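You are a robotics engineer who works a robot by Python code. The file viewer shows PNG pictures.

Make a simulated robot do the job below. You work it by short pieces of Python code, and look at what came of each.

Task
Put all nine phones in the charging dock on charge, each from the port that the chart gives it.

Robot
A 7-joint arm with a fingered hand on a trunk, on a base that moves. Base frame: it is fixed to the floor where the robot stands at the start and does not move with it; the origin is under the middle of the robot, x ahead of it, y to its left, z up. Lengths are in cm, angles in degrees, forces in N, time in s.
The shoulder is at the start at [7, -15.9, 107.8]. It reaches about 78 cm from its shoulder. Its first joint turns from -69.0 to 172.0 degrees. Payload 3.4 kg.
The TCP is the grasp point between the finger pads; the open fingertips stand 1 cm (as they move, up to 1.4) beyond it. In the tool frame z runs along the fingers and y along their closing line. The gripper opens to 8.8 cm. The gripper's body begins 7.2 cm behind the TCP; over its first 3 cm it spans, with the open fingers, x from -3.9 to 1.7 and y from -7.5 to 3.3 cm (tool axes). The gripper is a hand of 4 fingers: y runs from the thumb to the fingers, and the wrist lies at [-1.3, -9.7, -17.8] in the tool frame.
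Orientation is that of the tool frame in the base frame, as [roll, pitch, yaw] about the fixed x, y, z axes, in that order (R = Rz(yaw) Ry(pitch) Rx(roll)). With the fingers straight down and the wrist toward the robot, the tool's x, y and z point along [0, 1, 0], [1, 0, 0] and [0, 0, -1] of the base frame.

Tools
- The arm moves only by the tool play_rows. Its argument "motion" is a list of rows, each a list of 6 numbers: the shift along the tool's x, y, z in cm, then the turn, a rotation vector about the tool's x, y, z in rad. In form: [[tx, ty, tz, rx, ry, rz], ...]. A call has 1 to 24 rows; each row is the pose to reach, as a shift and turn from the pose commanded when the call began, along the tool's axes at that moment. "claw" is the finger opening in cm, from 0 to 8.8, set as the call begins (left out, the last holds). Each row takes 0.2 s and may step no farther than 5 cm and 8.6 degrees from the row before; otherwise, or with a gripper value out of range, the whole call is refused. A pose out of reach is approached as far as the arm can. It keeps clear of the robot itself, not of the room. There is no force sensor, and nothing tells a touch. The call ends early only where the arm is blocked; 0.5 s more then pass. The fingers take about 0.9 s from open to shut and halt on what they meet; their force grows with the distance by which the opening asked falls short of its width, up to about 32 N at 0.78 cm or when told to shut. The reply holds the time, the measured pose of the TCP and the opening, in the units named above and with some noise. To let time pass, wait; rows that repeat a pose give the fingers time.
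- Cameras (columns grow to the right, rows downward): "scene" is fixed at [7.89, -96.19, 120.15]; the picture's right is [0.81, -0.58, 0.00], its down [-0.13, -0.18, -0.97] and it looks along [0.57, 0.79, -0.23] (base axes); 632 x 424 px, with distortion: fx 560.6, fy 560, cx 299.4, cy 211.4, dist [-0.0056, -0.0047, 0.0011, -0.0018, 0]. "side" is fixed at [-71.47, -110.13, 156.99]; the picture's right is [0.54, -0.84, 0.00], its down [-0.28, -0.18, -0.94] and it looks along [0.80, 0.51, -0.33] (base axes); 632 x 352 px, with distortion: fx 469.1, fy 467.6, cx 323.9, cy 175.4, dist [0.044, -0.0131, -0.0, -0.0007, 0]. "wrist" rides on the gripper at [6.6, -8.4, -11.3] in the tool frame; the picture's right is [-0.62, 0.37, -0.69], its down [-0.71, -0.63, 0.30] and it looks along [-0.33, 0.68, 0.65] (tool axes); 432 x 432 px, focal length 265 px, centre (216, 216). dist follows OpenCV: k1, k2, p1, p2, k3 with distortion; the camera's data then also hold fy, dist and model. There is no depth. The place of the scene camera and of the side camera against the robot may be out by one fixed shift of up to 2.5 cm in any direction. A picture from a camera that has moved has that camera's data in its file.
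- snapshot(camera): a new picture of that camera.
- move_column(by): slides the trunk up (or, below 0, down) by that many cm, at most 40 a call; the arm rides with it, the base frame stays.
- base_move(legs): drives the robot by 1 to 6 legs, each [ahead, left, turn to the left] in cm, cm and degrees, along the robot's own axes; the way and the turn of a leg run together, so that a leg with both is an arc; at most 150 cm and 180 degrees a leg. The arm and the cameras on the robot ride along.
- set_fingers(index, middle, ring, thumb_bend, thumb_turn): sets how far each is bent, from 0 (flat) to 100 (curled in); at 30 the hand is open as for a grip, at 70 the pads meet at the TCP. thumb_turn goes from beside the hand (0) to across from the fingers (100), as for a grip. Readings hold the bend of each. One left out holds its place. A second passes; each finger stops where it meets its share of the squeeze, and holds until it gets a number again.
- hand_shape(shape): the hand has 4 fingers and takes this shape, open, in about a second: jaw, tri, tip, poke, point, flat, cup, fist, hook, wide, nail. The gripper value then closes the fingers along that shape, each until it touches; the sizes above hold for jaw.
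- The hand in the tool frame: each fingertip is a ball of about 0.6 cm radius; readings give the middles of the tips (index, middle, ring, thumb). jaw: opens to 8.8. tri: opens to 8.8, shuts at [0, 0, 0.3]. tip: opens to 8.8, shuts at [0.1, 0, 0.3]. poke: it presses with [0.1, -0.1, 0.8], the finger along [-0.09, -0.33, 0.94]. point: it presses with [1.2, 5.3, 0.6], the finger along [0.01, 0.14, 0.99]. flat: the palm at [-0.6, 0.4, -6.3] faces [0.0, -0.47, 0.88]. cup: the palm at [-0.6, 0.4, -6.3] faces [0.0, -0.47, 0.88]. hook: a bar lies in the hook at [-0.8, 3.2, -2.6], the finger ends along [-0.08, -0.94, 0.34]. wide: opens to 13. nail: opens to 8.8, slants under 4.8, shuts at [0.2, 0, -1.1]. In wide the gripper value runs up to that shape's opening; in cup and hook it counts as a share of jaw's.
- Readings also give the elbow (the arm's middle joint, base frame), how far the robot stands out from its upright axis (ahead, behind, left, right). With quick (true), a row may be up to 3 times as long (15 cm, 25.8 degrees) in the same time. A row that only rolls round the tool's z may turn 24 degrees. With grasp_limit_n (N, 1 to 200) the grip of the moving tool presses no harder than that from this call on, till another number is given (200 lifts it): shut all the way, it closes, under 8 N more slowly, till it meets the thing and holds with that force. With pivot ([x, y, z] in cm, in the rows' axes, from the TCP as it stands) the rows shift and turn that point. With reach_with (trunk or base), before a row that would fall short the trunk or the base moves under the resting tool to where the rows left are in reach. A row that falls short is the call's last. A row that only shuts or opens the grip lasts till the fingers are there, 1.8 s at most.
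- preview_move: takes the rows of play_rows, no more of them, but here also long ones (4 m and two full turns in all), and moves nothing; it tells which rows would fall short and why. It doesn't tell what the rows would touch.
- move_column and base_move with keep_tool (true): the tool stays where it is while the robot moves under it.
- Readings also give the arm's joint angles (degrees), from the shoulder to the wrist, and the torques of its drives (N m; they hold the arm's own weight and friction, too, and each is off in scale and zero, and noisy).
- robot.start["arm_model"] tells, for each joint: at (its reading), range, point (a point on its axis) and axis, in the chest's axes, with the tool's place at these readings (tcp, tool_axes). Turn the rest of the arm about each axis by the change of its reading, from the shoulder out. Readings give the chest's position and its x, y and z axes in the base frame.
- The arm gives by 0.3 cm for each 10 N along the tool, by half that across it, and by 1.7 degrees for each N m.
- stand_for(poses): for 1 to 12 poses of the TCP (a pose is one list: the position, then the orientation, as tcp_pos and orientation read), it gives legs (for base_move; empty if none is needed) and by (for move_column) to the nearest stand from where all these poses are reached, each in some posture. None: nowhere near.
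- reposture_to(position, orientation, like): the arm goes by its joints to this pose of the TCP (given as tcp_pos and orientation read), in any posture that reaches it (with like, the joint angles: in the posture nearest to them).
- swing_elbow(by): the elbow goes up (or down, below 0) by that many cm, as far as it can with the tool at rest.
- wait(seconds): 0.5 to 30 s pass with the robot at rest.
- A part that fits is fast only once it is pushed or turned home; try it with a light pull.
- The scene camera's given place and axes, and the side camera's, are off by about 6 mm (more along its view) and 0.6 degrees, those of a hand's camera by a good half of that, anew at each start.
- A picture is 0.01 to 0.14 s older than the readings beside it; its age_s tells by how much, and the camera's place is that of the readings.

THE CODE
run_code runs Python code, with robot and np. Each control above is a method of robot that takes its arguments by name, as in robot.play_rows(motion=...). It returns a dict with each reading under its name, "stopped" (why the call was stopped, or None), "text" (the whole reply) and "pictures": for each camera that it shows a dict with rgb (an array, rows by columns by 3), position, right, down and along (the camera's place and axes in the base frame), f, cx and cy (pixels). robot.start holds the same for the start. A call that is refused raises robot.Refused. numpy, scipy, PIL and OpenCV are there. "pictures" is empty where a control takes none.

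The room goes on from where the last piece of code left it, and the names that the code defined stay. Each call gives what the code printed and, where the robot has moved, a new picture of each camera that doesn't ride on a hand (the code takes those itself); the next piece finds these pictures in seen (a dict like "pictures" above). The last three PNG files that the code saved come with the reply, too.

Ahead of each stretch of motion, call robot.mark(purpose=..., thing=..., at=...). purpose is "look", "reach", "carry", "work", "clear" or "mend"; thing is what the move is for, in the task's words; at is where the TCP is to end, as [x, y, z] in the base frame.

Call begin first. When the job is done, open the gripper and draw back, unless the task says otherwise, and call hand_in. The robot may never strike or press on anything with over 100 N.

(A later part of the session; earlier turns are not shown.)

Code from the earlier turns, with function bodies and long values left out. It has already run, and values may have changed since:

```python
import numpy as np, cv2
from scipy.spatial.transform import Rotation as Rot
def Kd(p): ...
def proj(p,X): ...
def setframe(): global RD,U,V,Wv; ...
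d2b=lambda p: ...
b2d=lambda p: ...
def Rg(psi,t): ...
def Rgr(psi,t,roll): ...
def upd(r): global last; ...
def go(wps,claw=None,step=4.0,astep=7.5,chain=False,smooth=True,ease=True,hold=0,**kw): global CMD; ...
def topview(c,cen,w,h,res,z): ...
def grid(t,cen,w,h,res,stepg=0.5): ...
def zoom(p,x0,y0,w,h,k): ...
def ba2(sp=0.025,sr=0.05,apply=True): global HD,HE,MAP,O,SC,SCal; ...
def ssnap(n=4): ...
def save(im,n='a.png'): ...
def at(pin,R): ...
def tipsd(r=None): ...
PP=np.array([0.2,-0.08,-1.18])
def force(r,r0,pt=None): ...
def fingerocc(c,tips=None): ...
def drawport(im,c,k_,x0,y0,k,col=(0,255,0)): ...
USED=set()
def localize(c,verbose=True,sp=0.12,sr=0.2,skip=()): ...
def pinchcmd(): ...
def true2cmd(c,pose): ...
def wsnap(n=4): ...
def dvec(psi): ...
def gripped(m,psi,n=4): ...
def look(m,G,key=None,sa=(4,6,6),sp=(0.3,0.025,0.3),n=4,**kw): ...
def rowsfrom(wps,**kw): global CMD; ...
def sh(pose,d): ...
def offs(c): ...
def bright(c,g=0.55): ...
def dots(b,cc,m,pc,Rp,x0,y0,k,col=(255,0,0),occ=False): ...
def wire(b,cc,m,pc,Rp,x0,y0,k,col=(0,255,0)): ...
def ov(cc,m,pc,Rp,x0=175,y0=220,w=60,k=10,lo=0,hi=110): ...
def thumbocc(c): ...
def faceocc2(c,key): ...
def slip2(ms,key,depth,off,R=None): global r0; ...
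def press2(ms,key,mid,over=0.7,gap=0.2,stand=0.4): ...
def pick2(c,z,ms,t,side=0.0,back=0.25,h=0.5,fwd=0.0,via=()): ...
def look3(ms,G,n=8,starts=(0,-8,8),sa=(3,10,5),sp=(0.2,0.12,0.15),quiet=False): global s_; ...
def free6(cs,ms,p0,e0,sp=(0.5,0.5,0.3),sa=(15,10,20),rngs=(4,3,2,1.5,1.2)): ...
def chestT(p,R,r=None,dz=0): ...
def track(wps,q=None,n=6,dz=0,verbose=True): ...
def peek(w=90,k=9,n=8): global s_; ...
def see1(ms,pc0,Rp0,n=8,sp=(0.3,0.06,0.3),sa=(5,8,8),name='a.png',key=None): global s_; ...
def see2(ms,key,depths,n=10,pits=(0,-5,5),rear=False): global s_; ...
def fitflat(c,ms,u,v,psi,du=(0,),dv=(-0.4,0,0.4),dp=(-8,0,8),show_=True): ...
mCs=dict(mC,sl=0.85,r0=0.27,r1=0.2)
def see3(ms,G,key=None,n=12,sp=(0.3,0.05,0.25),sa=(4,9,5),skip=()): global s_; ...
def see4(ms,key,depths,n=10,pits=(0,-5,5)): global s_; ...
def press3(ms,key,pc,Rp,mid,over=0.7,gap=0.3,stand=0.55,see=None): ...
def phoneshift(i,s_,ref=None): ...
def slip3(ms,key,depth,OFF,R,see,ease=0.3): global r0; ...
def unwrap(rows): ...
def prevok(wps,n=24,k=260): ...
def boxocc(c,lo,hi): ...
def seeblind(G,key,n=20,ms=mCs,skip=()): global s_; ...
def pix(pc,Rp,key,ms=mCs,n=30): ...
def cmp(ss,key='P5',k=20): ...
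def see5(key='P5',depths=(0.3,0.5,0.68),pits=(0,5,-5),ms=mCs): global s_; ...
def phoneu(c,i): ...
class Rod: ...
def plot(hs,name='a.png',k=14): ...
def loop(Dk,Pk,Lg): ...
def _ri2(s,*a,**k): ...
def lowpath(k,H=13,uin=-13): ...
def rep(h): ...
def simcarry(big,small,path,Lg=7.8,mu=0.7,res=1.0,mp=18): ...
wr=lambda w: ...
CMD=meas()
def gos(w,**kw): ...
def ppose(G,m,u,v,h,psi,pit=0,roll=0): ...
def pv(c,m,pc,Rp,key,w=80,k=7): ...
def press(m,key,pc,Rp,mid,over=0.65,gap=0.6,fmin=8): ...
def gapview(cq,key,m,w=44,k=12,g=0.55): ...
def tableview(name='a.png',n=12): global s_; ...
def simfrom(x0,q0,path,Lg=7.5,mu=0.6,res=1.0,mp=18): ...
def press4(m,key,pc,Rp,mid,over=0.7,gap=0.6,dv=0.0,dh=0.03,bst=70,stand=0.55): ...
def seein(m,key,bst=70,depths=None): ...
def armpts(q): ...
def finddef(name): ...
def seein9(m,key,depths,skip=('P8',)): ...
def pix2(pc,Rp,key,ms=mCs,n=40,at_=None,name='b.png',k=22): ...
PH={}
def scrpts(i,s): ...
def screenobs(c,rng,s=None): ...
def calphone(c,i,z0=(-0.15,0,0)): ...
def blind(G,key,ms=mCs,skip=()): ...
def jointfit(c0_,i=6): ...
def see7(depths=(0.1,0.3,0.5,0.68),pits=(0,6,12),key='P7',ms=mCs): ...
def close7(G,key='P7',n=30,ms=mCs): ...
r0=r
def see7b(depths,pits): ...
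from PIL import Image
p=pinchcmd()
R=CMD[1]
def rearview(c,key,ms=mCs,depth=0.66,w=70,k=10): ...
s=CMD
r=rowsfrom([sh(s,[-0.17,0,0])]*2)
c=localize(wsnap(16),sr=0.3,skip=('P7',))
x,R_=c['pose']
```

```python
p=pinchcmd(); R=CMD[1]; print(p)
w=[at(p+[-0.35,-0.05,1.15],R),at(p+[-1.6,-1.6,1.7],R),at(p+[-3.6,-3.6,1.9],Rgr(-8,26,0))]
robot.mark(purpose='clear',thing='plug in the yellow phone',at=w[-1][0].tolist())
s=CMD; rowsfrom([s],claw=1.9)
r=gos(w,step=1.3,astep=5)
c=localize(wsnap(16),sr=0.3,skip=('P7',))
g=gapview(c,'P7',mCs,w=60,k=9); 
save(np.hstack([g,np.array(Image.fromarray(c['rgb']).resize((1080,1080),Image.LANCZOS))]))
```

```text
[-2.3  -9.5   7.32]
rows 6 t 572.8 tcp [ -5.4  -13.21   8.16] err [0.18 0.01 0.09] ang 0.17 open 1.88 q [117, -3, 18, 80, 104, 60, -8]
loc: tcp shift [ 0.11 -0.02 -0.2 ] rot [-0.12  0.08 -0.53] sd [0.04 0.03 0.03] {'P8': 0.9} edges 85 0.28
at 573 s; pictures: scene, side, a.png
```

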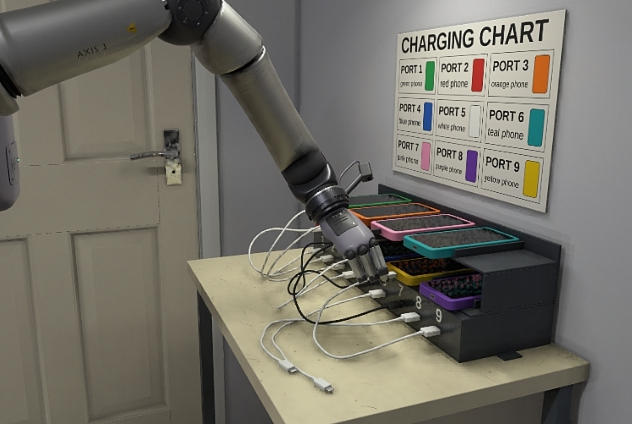

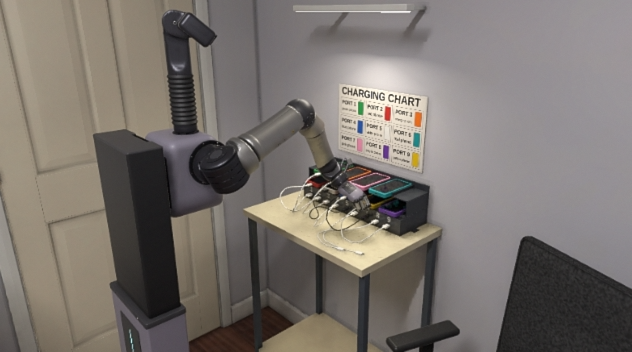

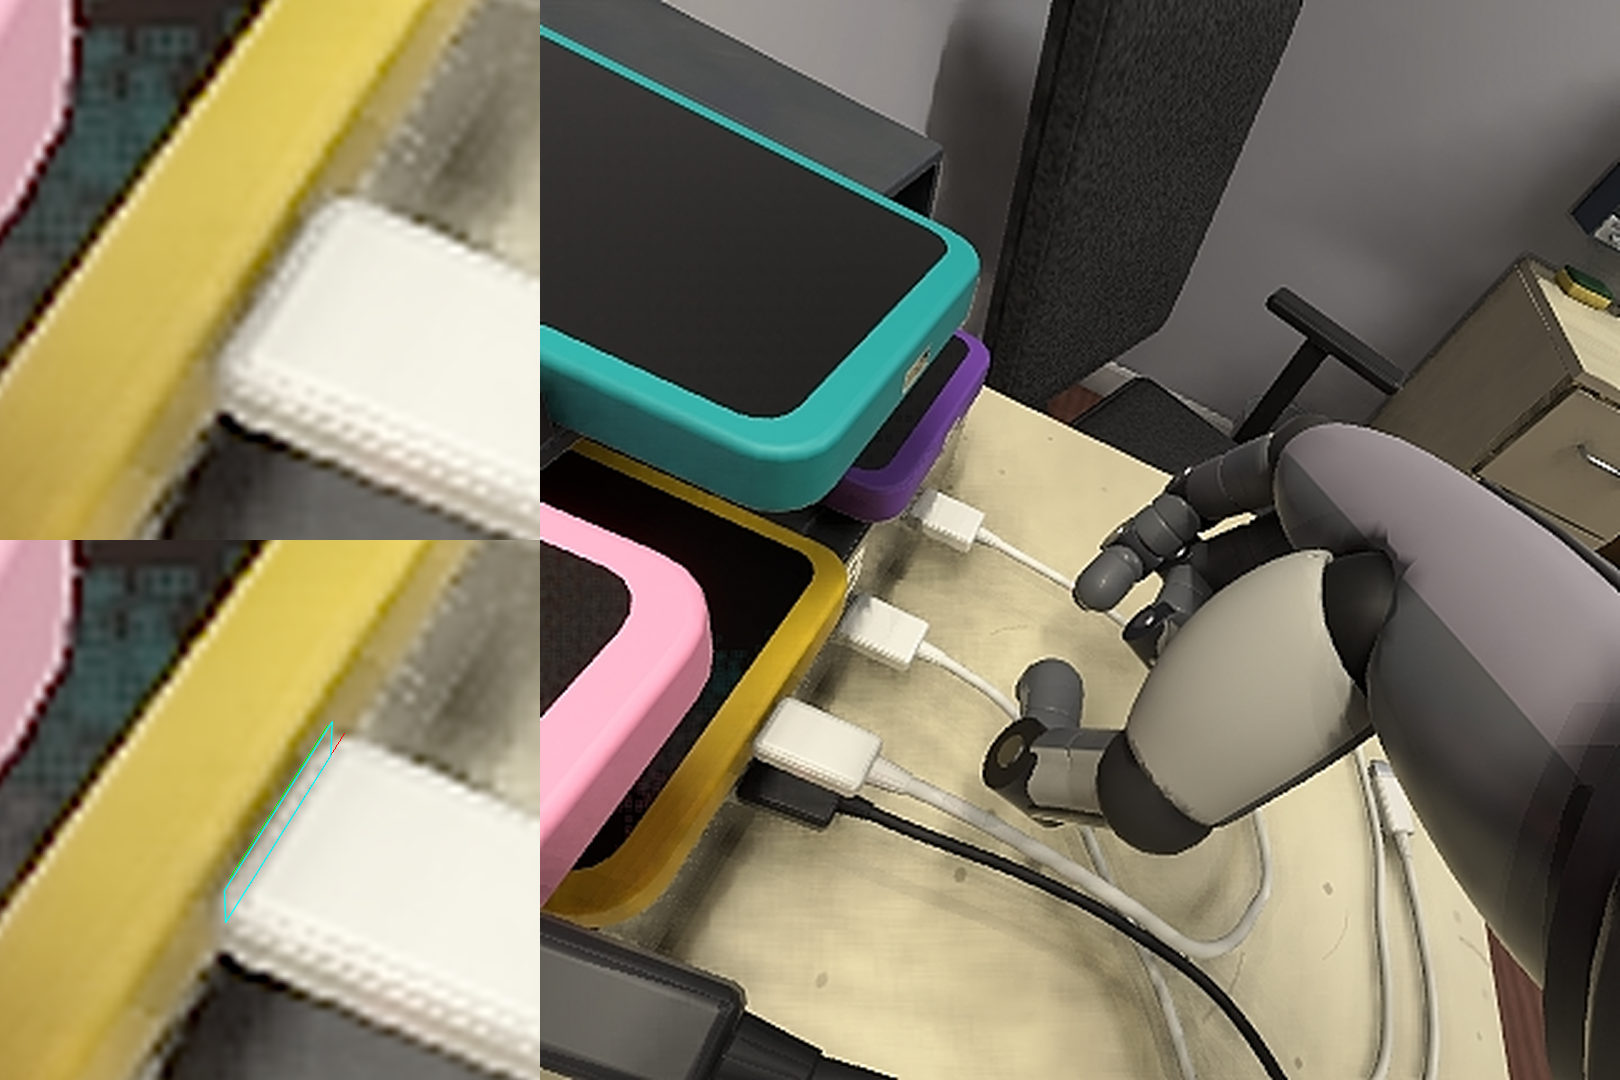

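```python
USED.add('P7')
print(PH)
```

```text
{6: array([-0.29, -0.06,  0.33])}
at 573 s; pictures: none, as the robot has not moved
```

```python
c=localize(wsnap(16),sr=0.3)
try:
    PH[7]=np.zeros(3); z7=jointfit(c,7)
finally:
    PH.pop(7,None)
s_=ssnap(16)
zB=fitflat(s_,mCs,-21.0,-17.6,-80,du=(-0.3,0,0.3),show_=False)
zC=fitflat(s_,mCs,-18.7,-23.2,-78,du=(-0.3,0,0.3),show_=False)
t=grid(topview(bright(s_,0.9),(-19,-16),24,13,0.02,0.2),(-19,-16),24,13,0.02,1.0); save(t)
p=pinchcmd()
w=[at([-11,-15.5,9.0],Rg(-35,18)),at([-19.5,-14.5,6.0],Rg(-72,9)),at([-21.6,-13.8,3.2],Rg(-82,7))]
print(prevok(w)); q=track(w); print(armpts(q))
```

```text
loc: tcp shift [ 0.03 -0.   -0.11] rot [-0.11  0.1  -0.02] sd [0.05 0.03 0.04] {'P8': 0.5} edges 57 0.09
phone [-0.11  0.03 -0.09] sd [0.01 0.02 0.19] cam shift [ 0.02  0.01 -0.03] [-0.11 -0.13  0.02]
on table [-21.12 -17.83 -73.63] score 0.43
on table [-18.72 -23.64 -73.94] score 0.52
(11, 'every row is in reach')
[-10.9 -15.7   7.8] [109  12  36  75 105  86  -1] err 0.00 worst 0.00 margin 29
[-19.6 -14.5   4.8] [102  23  45  78 121  92  25] err 0.00 worst 0.00 margin 23
[-21.7 -13.8   2. ] [ 96  27  52  79 120  91  34] err 0.00 worst 0.00 margin 24
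([[-57.8, -13.0, 34.2], [-32.1, -24.4, 35.0], [-12.6, -9.1, 19.3]], array([-21.7, -13.8,   1.8]))
at 573 s; pictures: scene, side, a.png
```

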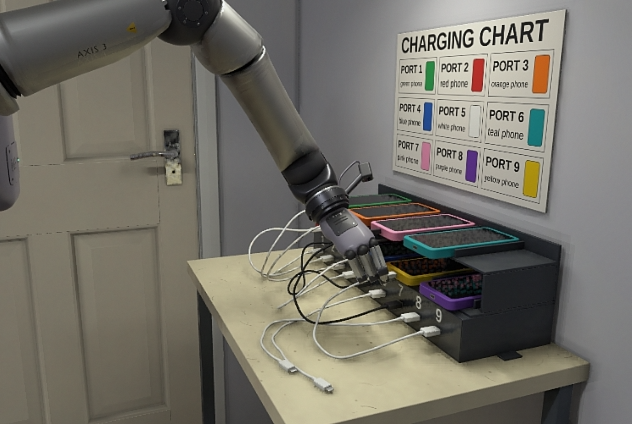

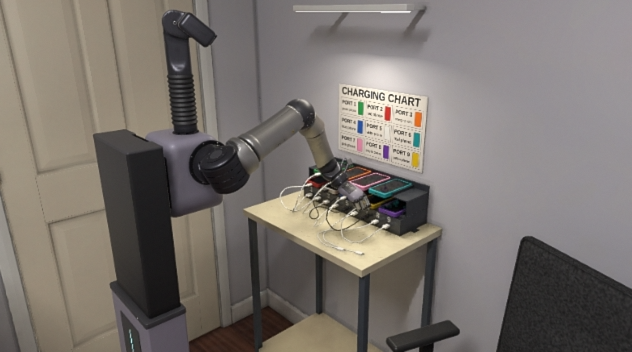

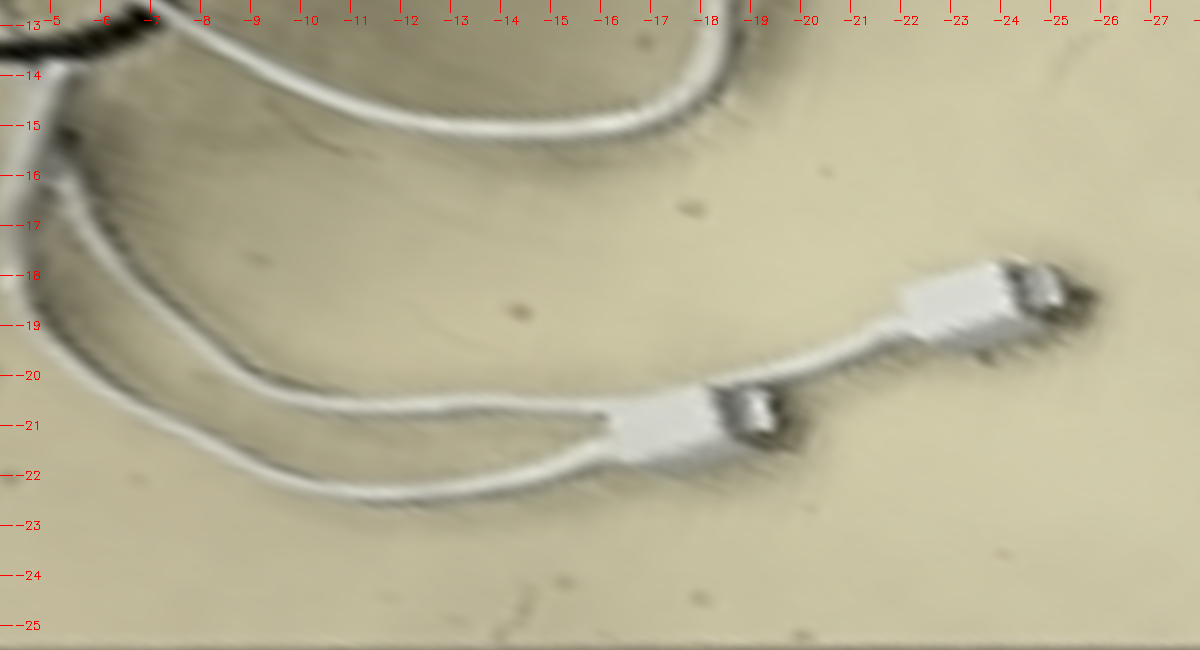

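```python
PH[7]=np.array([-0.11,0.03,-0.09])
w=[at([-11,-15.0,9.0],Rg(-33,18)),at([-19.8,-14.2,6.0],Rg(-68,9)),at([-22.8,-13.4,2.6],Rg(-75,7))]
robot.mark(purpose='reach',thing='free plug of the cable from port 8',at=at([-21.15,-17.7,0.5],Rg(-74,7))[0].tolist())
r=gos(w,claw=1.95); r0=r
c=fingerocc(localize(wsnap(12),sr=0.3))
zB=fitflat(c,mCs,-21.12,-17.8,-74,du=(-0.2,0,0.2))
x,R_=c['pose']; print(b2d(x+c['tips'][[0,3]]@R_.T).round(2).tolist(),offs(c))
t=grid(topview(bright(c,0.9),(-20.5,-17),16,9,0.0125,0.17),(-20.5,-17),16,9,0.0125,1.0); save(t,'b.png')
```

```text
rows 10 t 575.2 tcp [-22.74 -13.3    1.46] err [0.15 0.06 0.06] ang 0.31 open 1.88 q [109, 10, 24, 84, 142, 74, 20]
loc: tcp shift [0. 0. 0.] rot [0. 0. 0.] sd [0.12 0.12 0.12]  edges 0 
on table [-21.27 -18.06 -74.8 ] score 0.49
[[-24.26, -13.75, 2.46], [-21.2, -12.99, 2.68]] [-0.15 -0.07 -0.06]
at 575 s; pictures: scene, side, a.png, b.png
```

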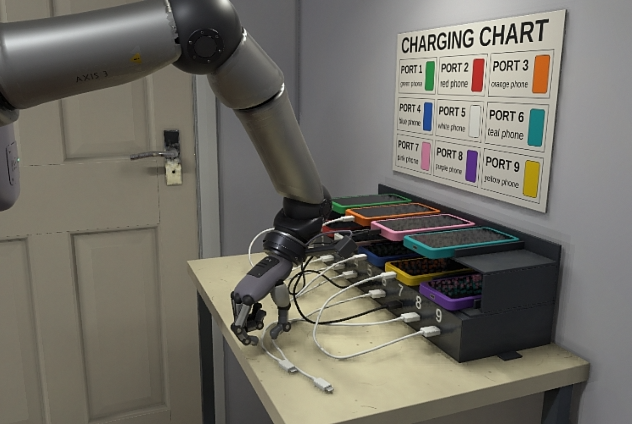

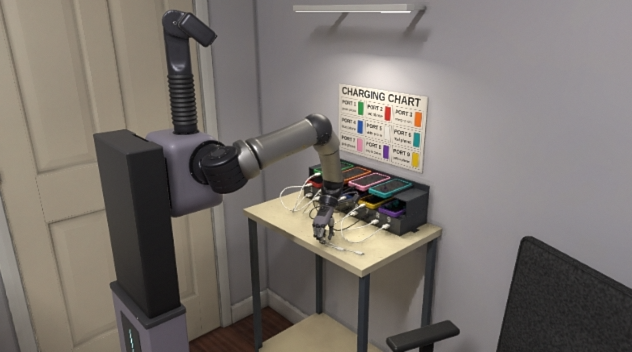

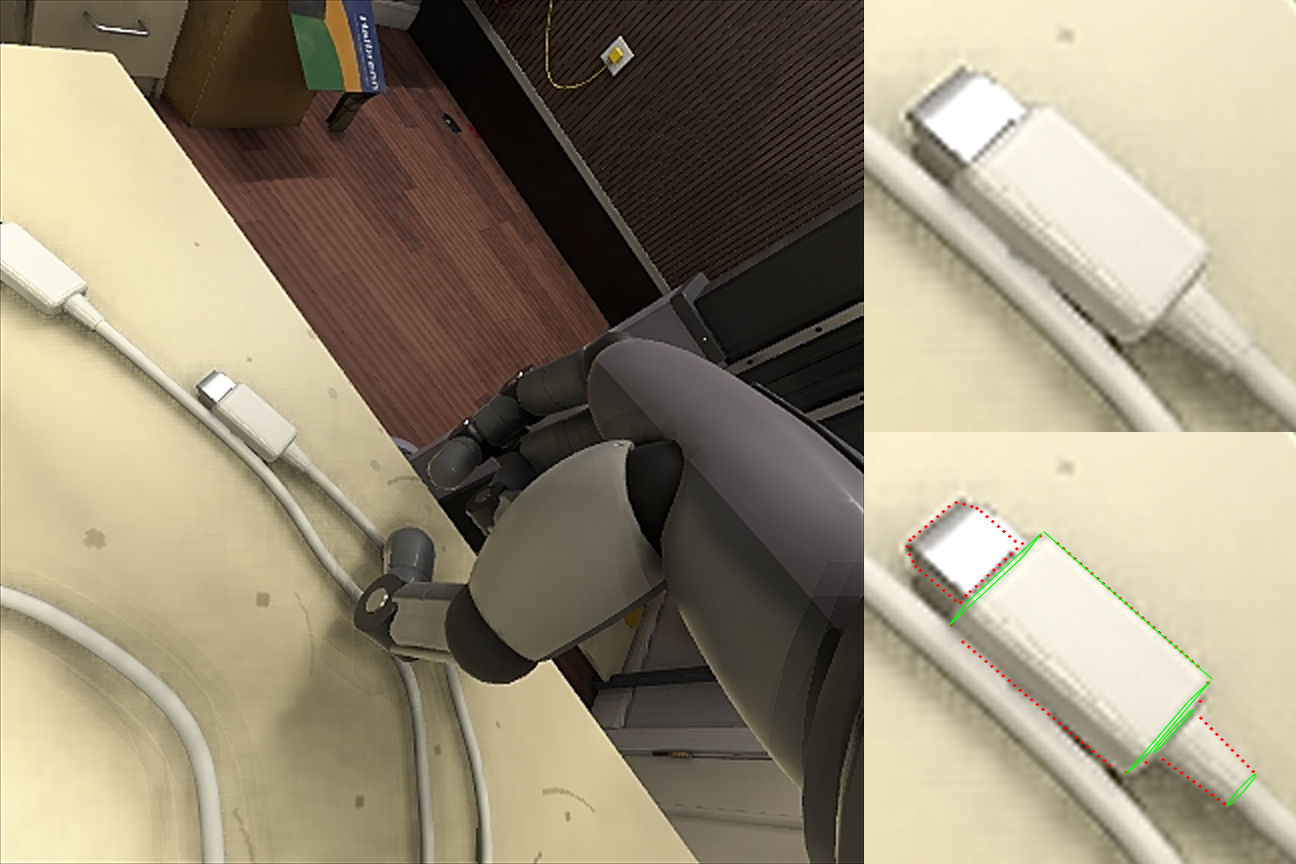

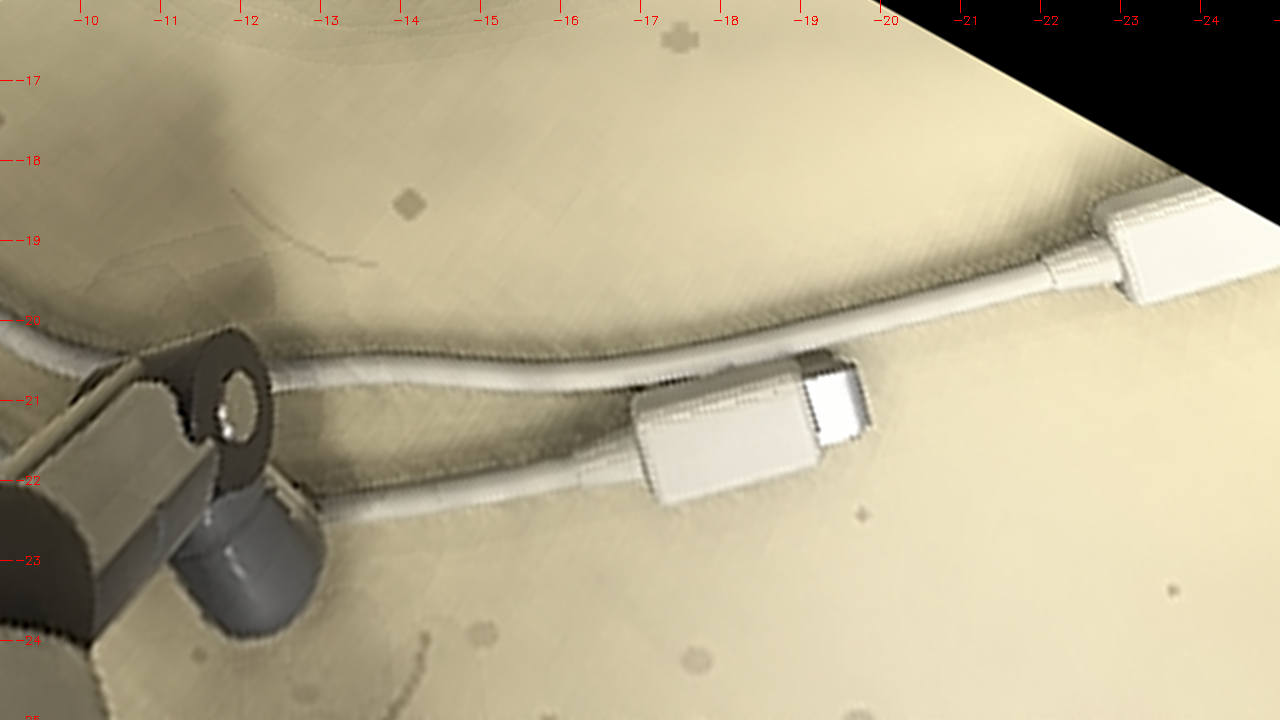

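```python
psi=zB[2]; g=np.array([zB[0],zB[1],0])-0.25*dvec(psi)
Ra=Rgr(psi,7,-2.5); Rb=Rgr(psi,7,-1.0)
w=[at([-23.02,-13.6,1.4],Ra),at([-23.0,-13.7,0.68],Ra),at([-22.5,-15.0,0.66],Ra),at(g-1.2*dvec(psi)+[0,0,0.64],Ra),at(g+[0,0,0.6],Rb)]
r=go([true2cmd(c,q) for q in w],step=0.8,astep=4,chain=True); print(tipsd().round(2).tolist(),force(r,r0,PP)[0])
c1=fingerocc(localize(wsnap(10),sr=0.3)); s_=ssnap(8)
uw=proj(c1,d2b(g))[0]; us=proj(s_,d2b(g))[0]
save(np.hstack([zoom(c1,uw[0]-70,uw[1]-70,140,140,6),zoom(bright(s_,0.8),us[0]-35,us[1]-45,70,70,12)]))
```

```text
rows 9 t 577.5 tcp [-21.61 -17.74  -0.48] err [-0.01  0.11  0.17] ang 0.14 open 1.97 q [106, 13, 20, 77, 142, 75, 12]
[[-23.11, -18.2, 0.55], [-19.96, -17.33, 0.77]] [-0.9   2.01  3.98]
loc: tcp shift [ 0. -0.  0.] rot [0. 0. 0.] sd [0.12 0.12 0.12]  edges 0
at 577 s; pictures: scene, side, a.png
```

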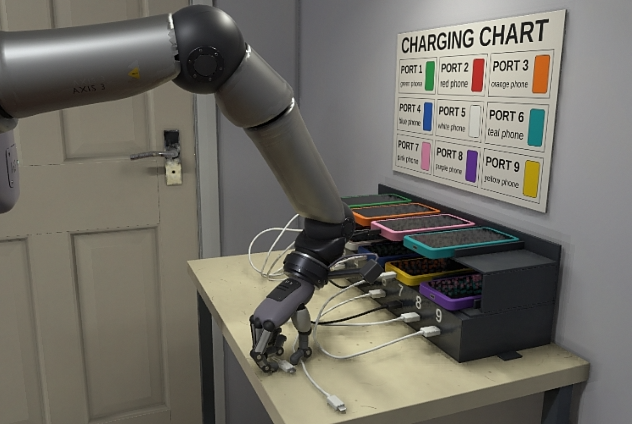

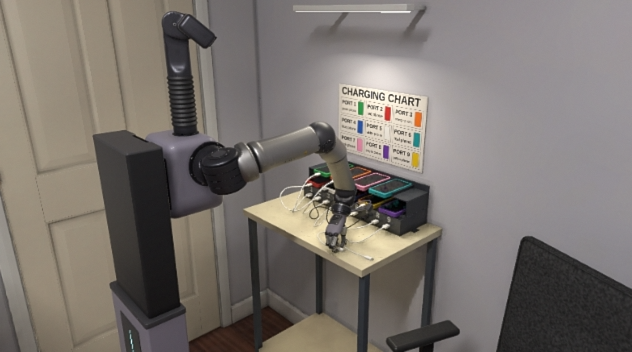

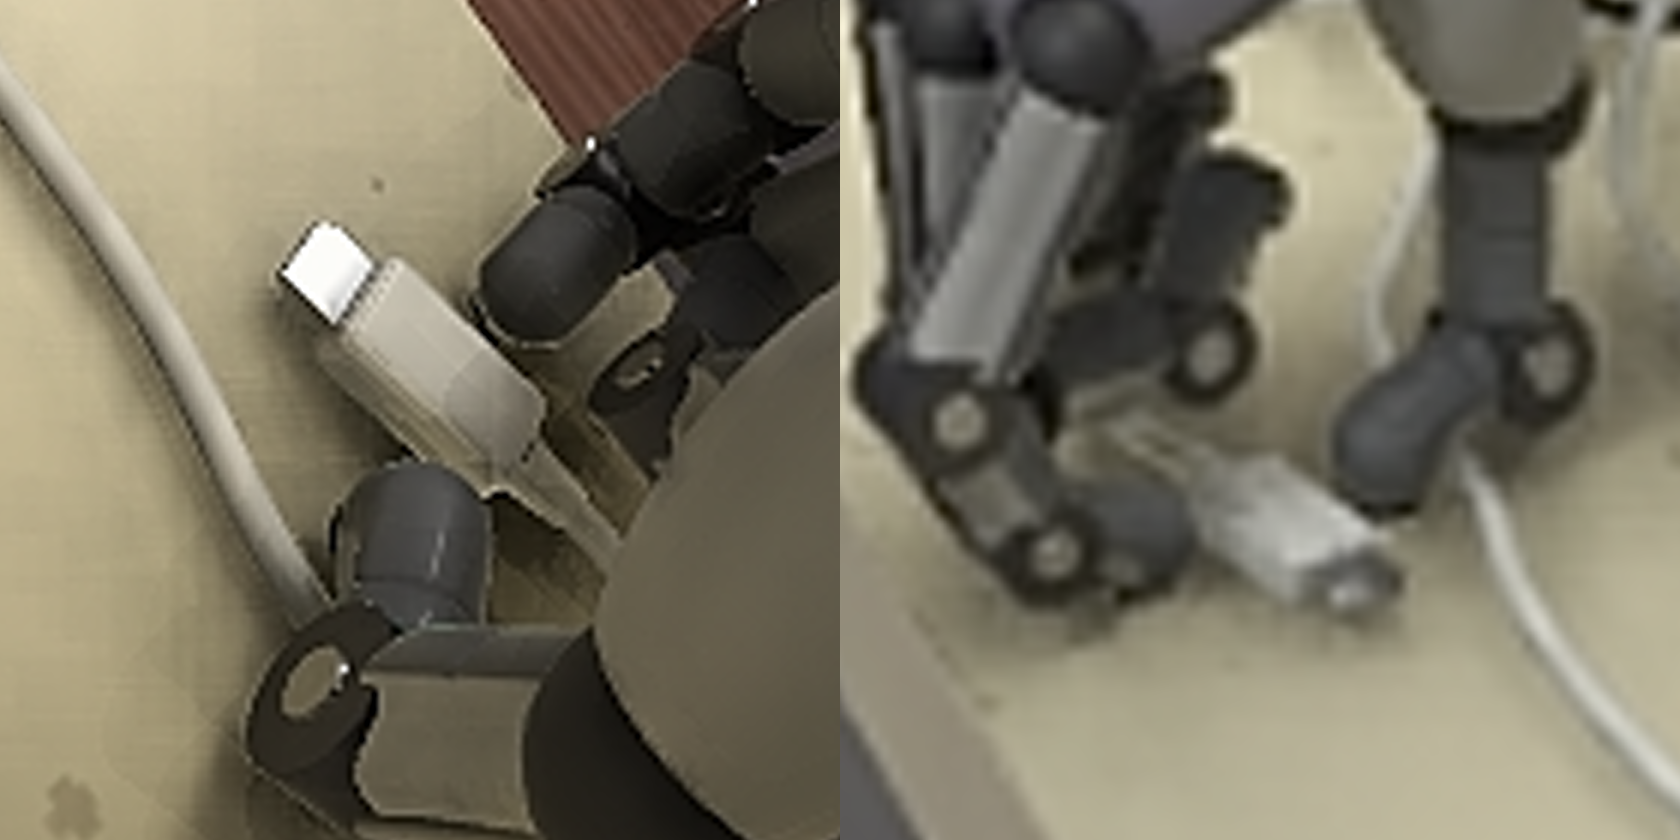

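```python
x,R_=c1['pose']; print(b2d(x+c1['tips'][[0,3]]@R_.T).round(2).tolist(),offs(c1))
zB2=fitflat(c1,mCs,-21.5,-18.0,-85,du=(-0.3,0,0.3))
s_=ssnap(12)
t=grid(topview(bright(s_,0.9),(-19,-19),26,15,0.02,0.2),(-19,-19),26,15,0.02,1.0); save(t,'b.png')
```

```text
[[-23.11, -18.2, 0.55], [-19.96, -17.33, 0.77]] [ 0.01 -0.11 -0.17]
on table [-21.5  -18.13 -76.57] score 0.65
at 577 s; pictures: a.png, b.png
```

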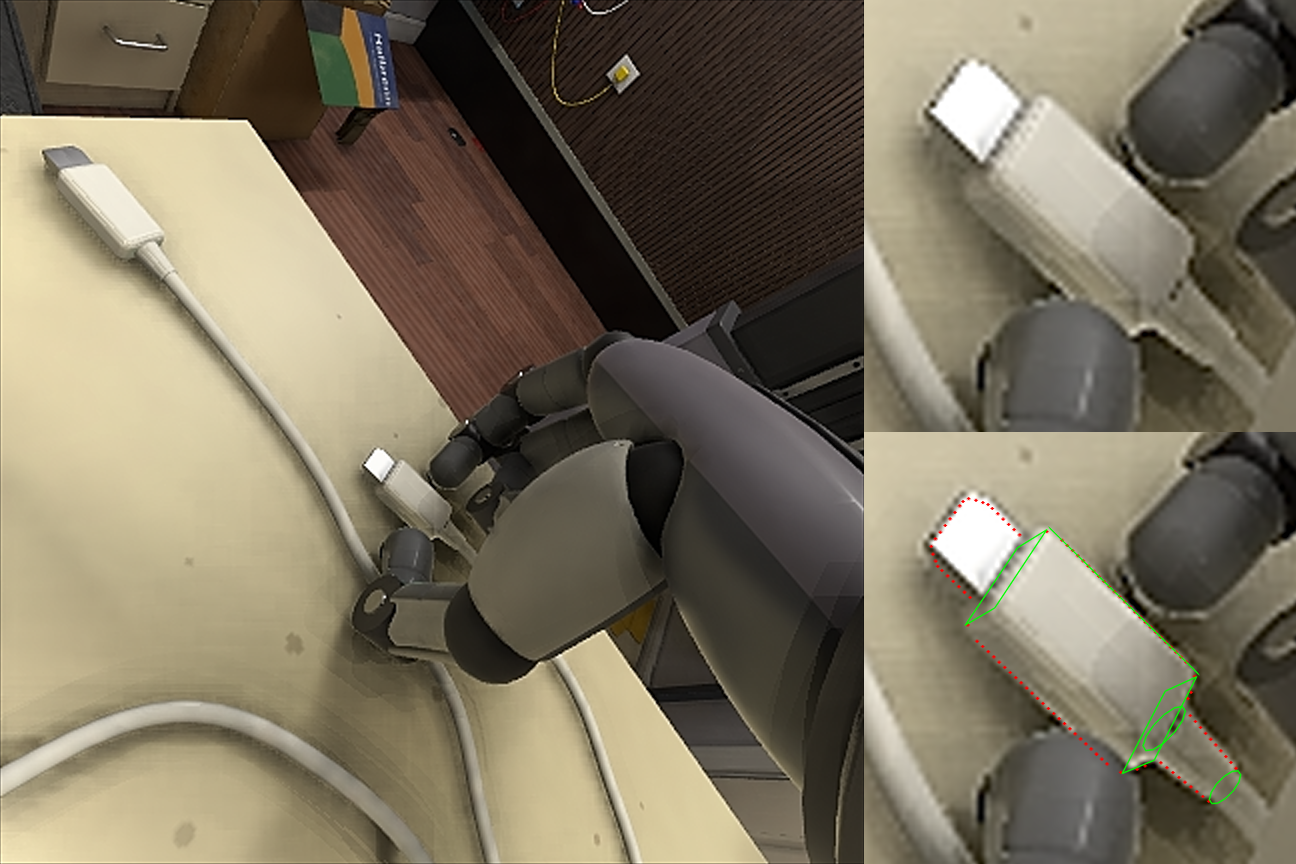

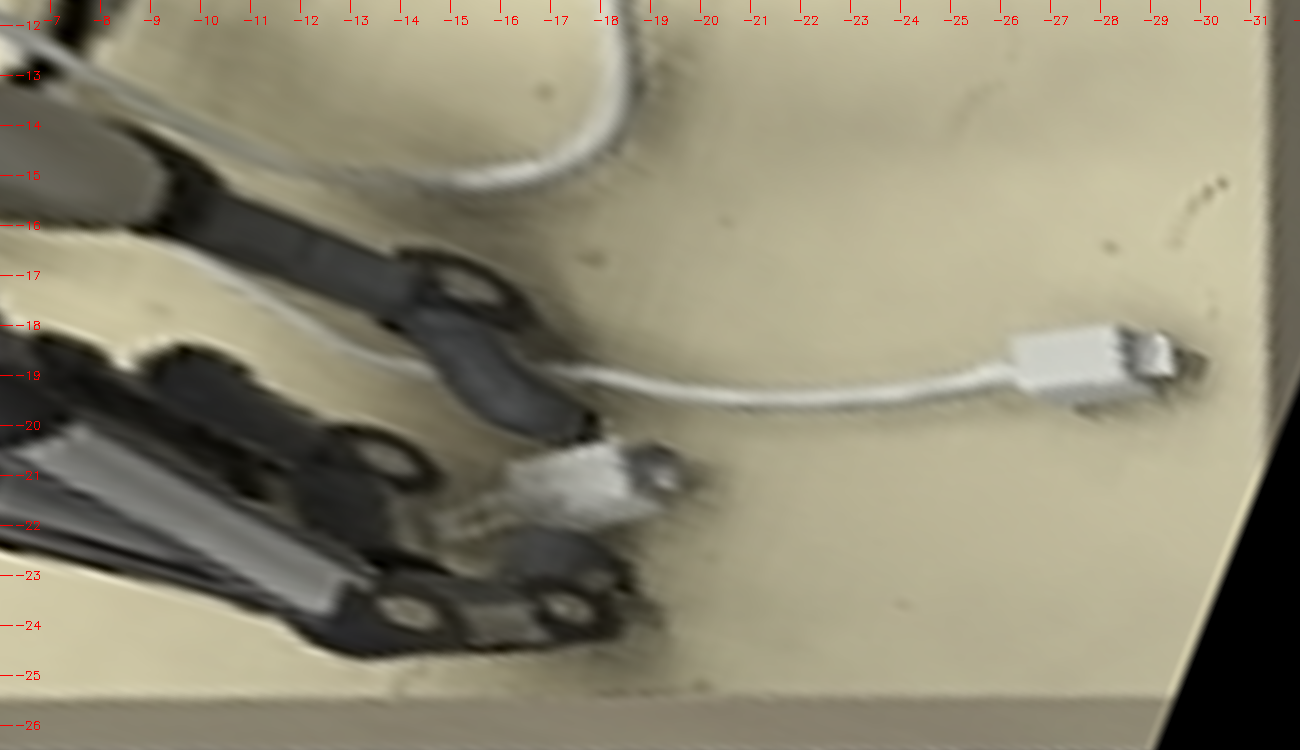

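```python
p=pinchcmd(); a=np.radians(psi); dd=U*np.cos(a)+V*np.sin(a); Rn=Rot.from_rotvec(dd*np.radians(-1.5)).as_matrix()@CMD[1]
r=rowsfrom([at(p,Rn)]*3,claw=0,grasp_limit_n=5); print(r['opening'],tipsd().round(2).tolist(),force(r,r0,PP)[0])
c,pc,Rp,G=gripped(mCs,zB2[2],n=10)
s_=ssnap(8); uw=proj(c,pc)[0]; us=proj(s_,pc)[0]
save(np.hstack([ov(c,mCs,pc,Rp,x0=int(uw[0]-37),y0=int(uw[1]-37),w=75,k=6,hi=240),zoom(bright(s_,0.8),us[0]-25,us[1]-30,50,50,18)]))
```

```text
0.84 [[-22.06, -18.08, 0.72], [-20.06, -17.52, 0.71]] [0.71 0.39 1.63]
loc: tcp shift [-0. -0. -0.] rot [0. 0. 0.] sd [0.12 0.12 0.12]  edges 0 
fit d [ 0.16 -0.08  0.    3.12  2.03  1.42] sd [1.84 1.31 1.21] rms 0.36 score 0.46
plug [-21.1  -17.98   0.35] [-75.09  -1.99   3.15] inhand [ 0.36 -0.16 -0.73] tips mid [-21.06 -17.8    0.72]
at 579 s; pictures: scene, side, a.png
```

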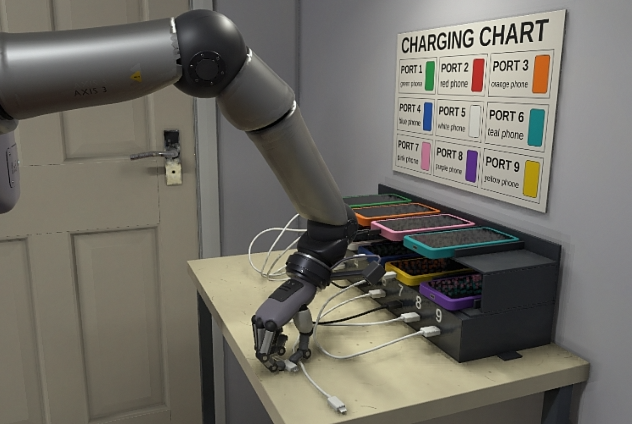

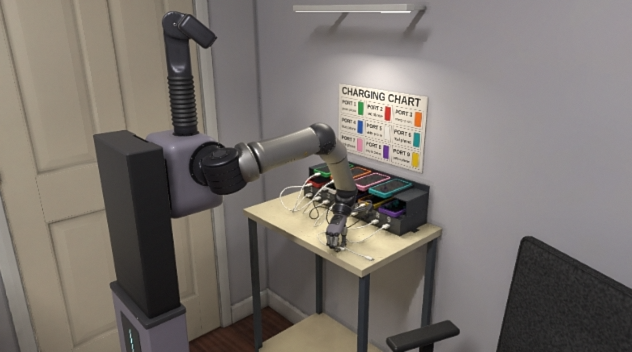

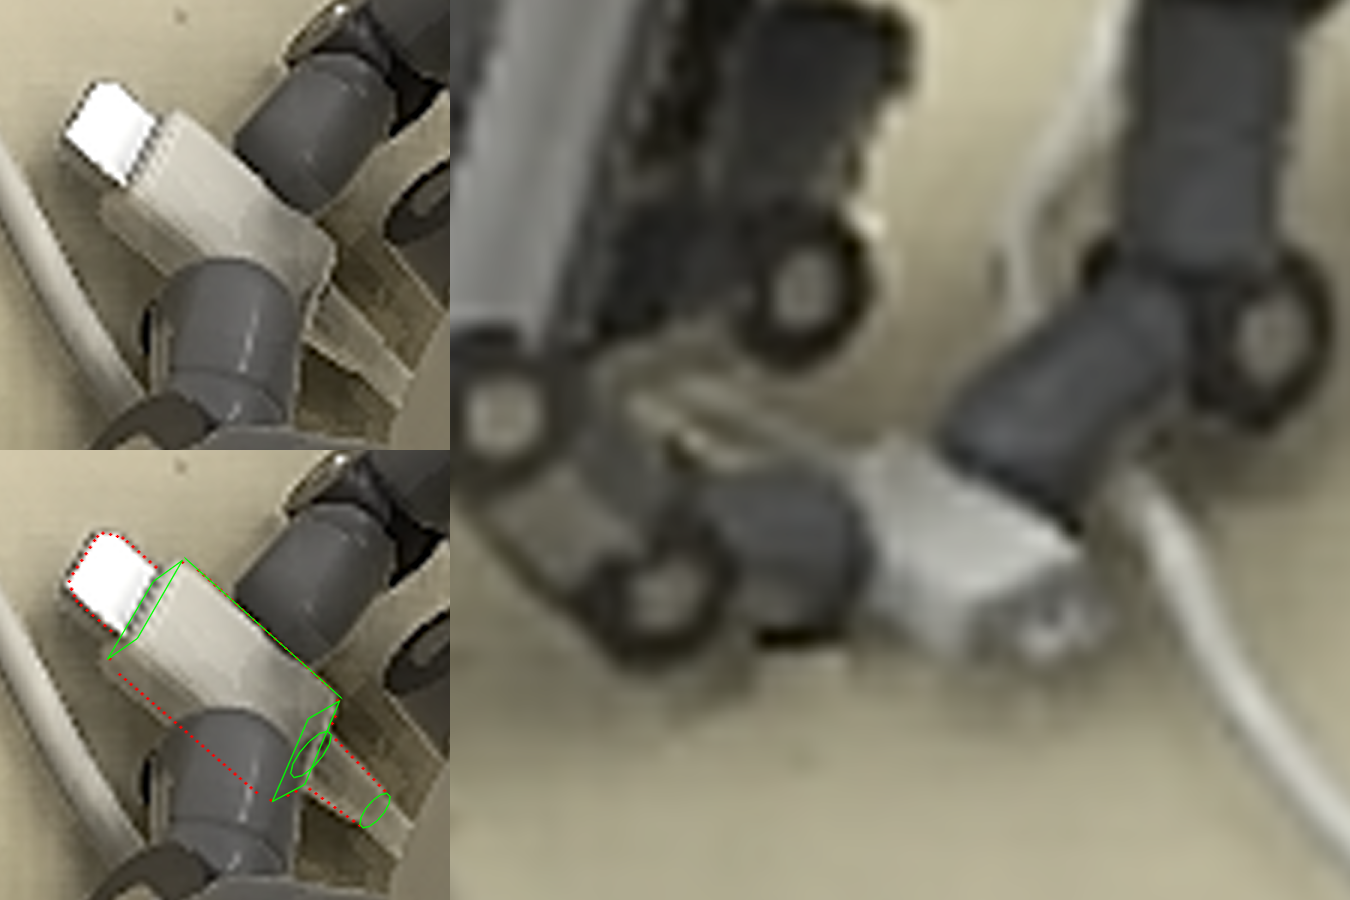

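```python
s=CMD
r=rowsfrom([sh(s,[0,0,-0.15]),sh(s,[0,0,-0.27]),sh(s,[0,0,-0.27])]); print(r['opening'],tipsd().round(2).tolist(),force(r,r0,PP)[0],r['fingertips'])
c,pc,Rp,G=gripped(mCs,-75,n=10)
s_=ssnap(8); uw=proj(c,pc)[0]; us=proj(s_,pc)[0]
save(np.hstack([ov(c,mCs,pc,Rp,x0=int(uw[0]-37),y0=int(uw[1]-37),w=75,k=6,hi=240),zoom(bright(s_,0.8),us[0]-25,us[1]-30,50,50,18)]))
```

```text
0.82 [[-22.05, -18.21, 0.72], [-20.04, -17.53, 0.7]] [ 0.49 -0.12  7.45] [[0.36, 0.85, -1.08], [-0.8, -0.31, -4.68], [-2.1, -0.46, -5.35], [0.25, -1.27, -1.16]]
loc: tcp shift [-0. -0.  0.] rot [0. 0. 0.] sd [0.12 0.12 0.12]  edges 0 
fit d [ 0.1  -0.06 -0.    2.82  1.05  0.88] sd [1.85 1.36 1.27] rms 0.37 score 0.46
plug [-21.07 -17.98   0.34] [-74.1   -1.03   2.83] inhand [ 0.36 -0.17 -0.74] tips mid [-21.04 -17.87   0.71]
at 579 s; pictures: scene, side, a.png
```

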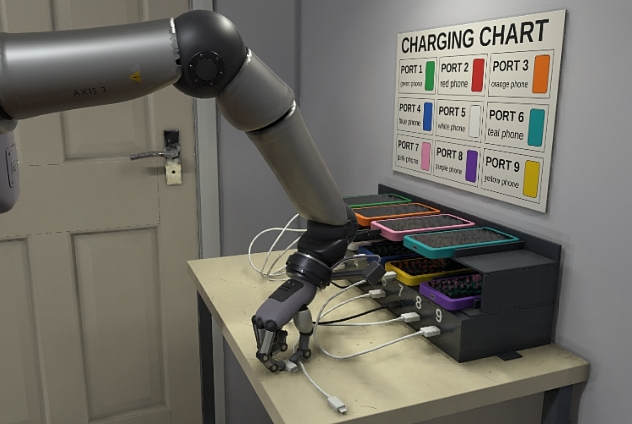

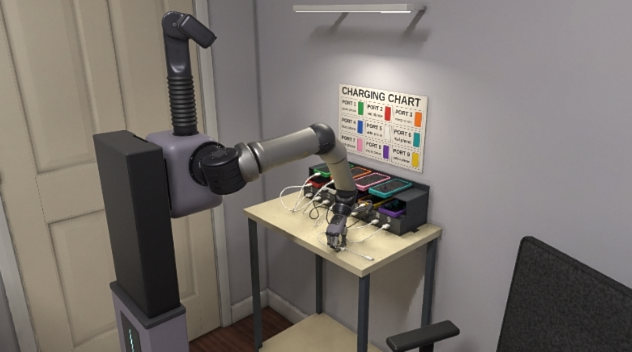

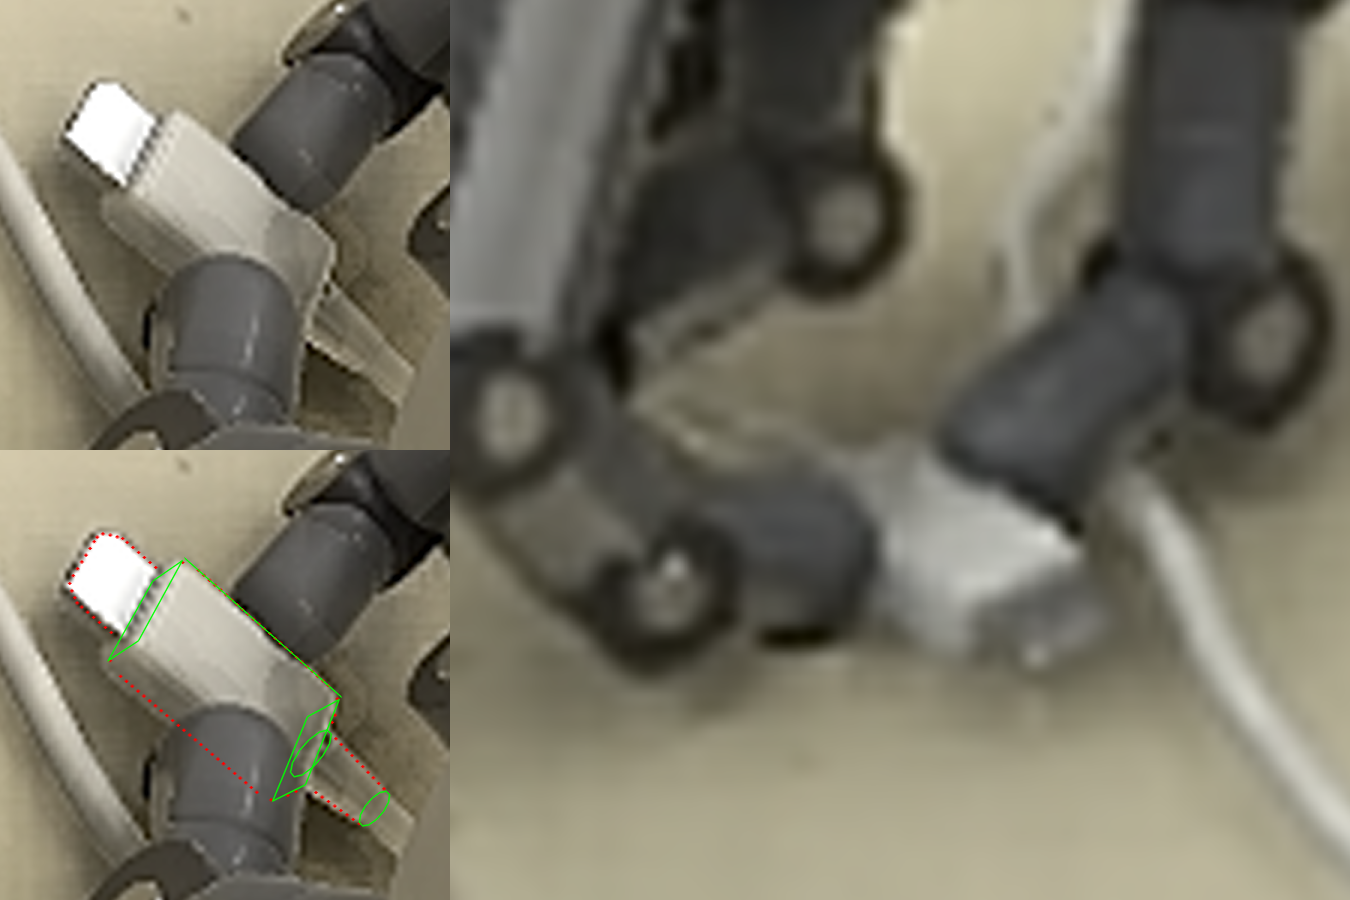

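```python
robot.mark(purpose='carry',thing='plug of the cable from port 8, to the purple phone',at=at(MAP['P9']+[-2.0,0,0],Rg(0,24))[0].tolist())
s=CMD
r=rowsfrom([sh(s,[0,0,h]) for h in (0.6,1.4,2.2,3.0)]); print(r['opening'],tipsd().round(2).tolist(),force(r,r0,PP)[0])
c,pc,Rp,G2=look(mCs,G,n=12,sr=0.3)
s_=ssnap(16); uw=proj(c,pc)[0]; us=proj(s_,pc)[0]
save(np.hstack([ov(c,mCs,pc,Rp,x0=int(uw[0]-37),y0=int(uw[1]-37),w=75,k=6,hi=240),zoom(bright(s_,0.8),us[0]-25,us[1]-30,50,50,18)]))
```

```text
0.73 [[-21.93, -18.18, 3.26], [-20.05, -17.53, 3.33]] [-0.64 -0.85 -2.48]
loc: tcp shift [-0. -0.  0.] rot [0. 0. 0.] sd [0.12 0.12 0.12]  edges 0 
fit d [-0.   -0.   -0.04  3.24 -0.13  0.19] sd [1.97 1.37 1.33] rms 0.21 score 0.63
tip [-20.6  -19.68   2.91] ypr [-73.85  -0.98   5.88] inhand [ 0.36 -0.17 -0.7 ] tips mid [ 0.3  -0.28 -1.07]
at 581 s; pictures: scene, side, a.png
```

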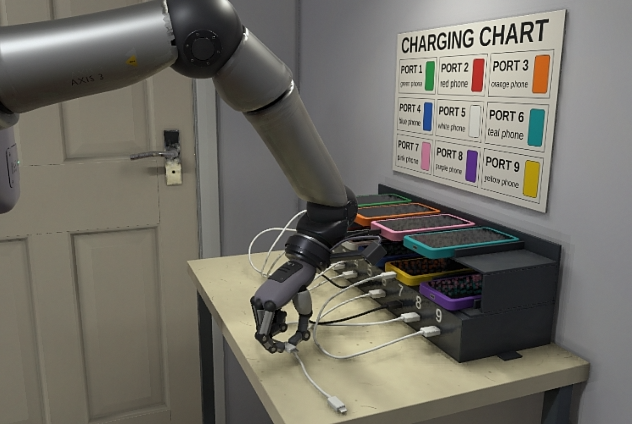

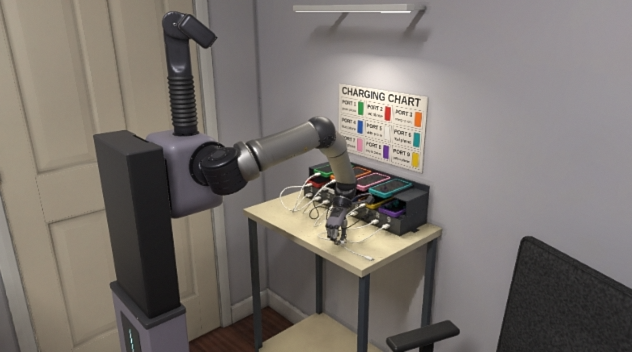

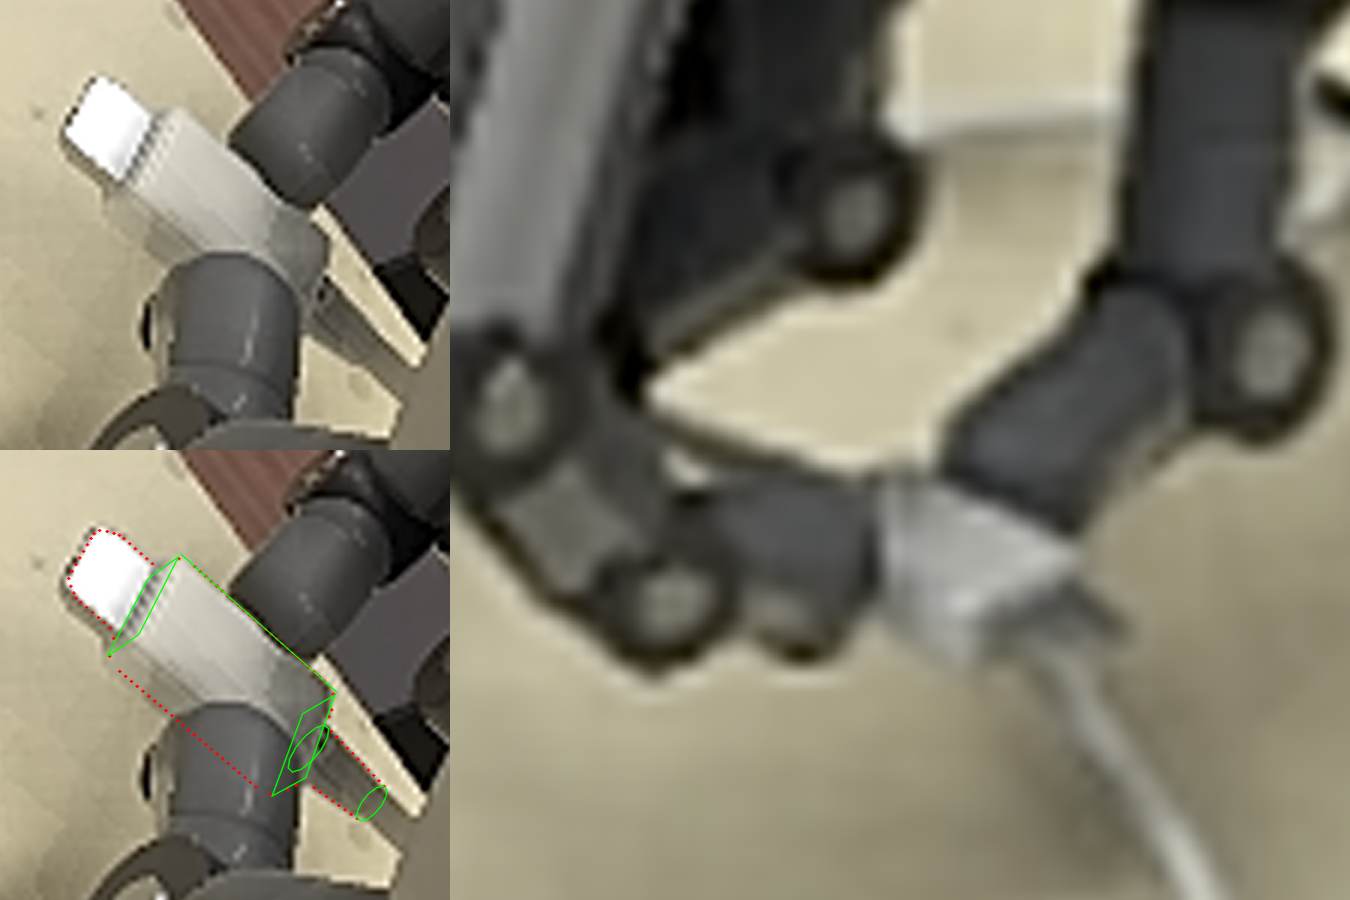

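```python
s_=ssnap(40); us=proj(s_,pc)[0]; x0,y0=int(us[0]-17),int(us[1]-15); k=24
a=zoom(bright(s_,0.8),x0,y0,34,30,k); b=wire(a.copy(),s_,mCs,pc,Rp,x0,y0,k); b=dots(b,s_,mCs,pc,Rp,x0,y0,k)
x,R_=c['pose']
for t_ in c['tips'][[0,3]]:
    X=x+R_@t_; q=(proj(s_,X)[0]-[x0,y0]+0.5)*k; rr=0.55*s_['f']/((X-s_['position'])@s_['along'])*k; cv2.circle(b,(int(q[0]),int(q[1])),int(rr),(0,255,255),1)
save(np.hstack([a,b])); print(last['opening'],[wsnap(1) and last['opening'] for _ in range(3)])
```

```text
0.73 [0.73, 0.73, 0.73]
at 581 s; pictures: a.png
```

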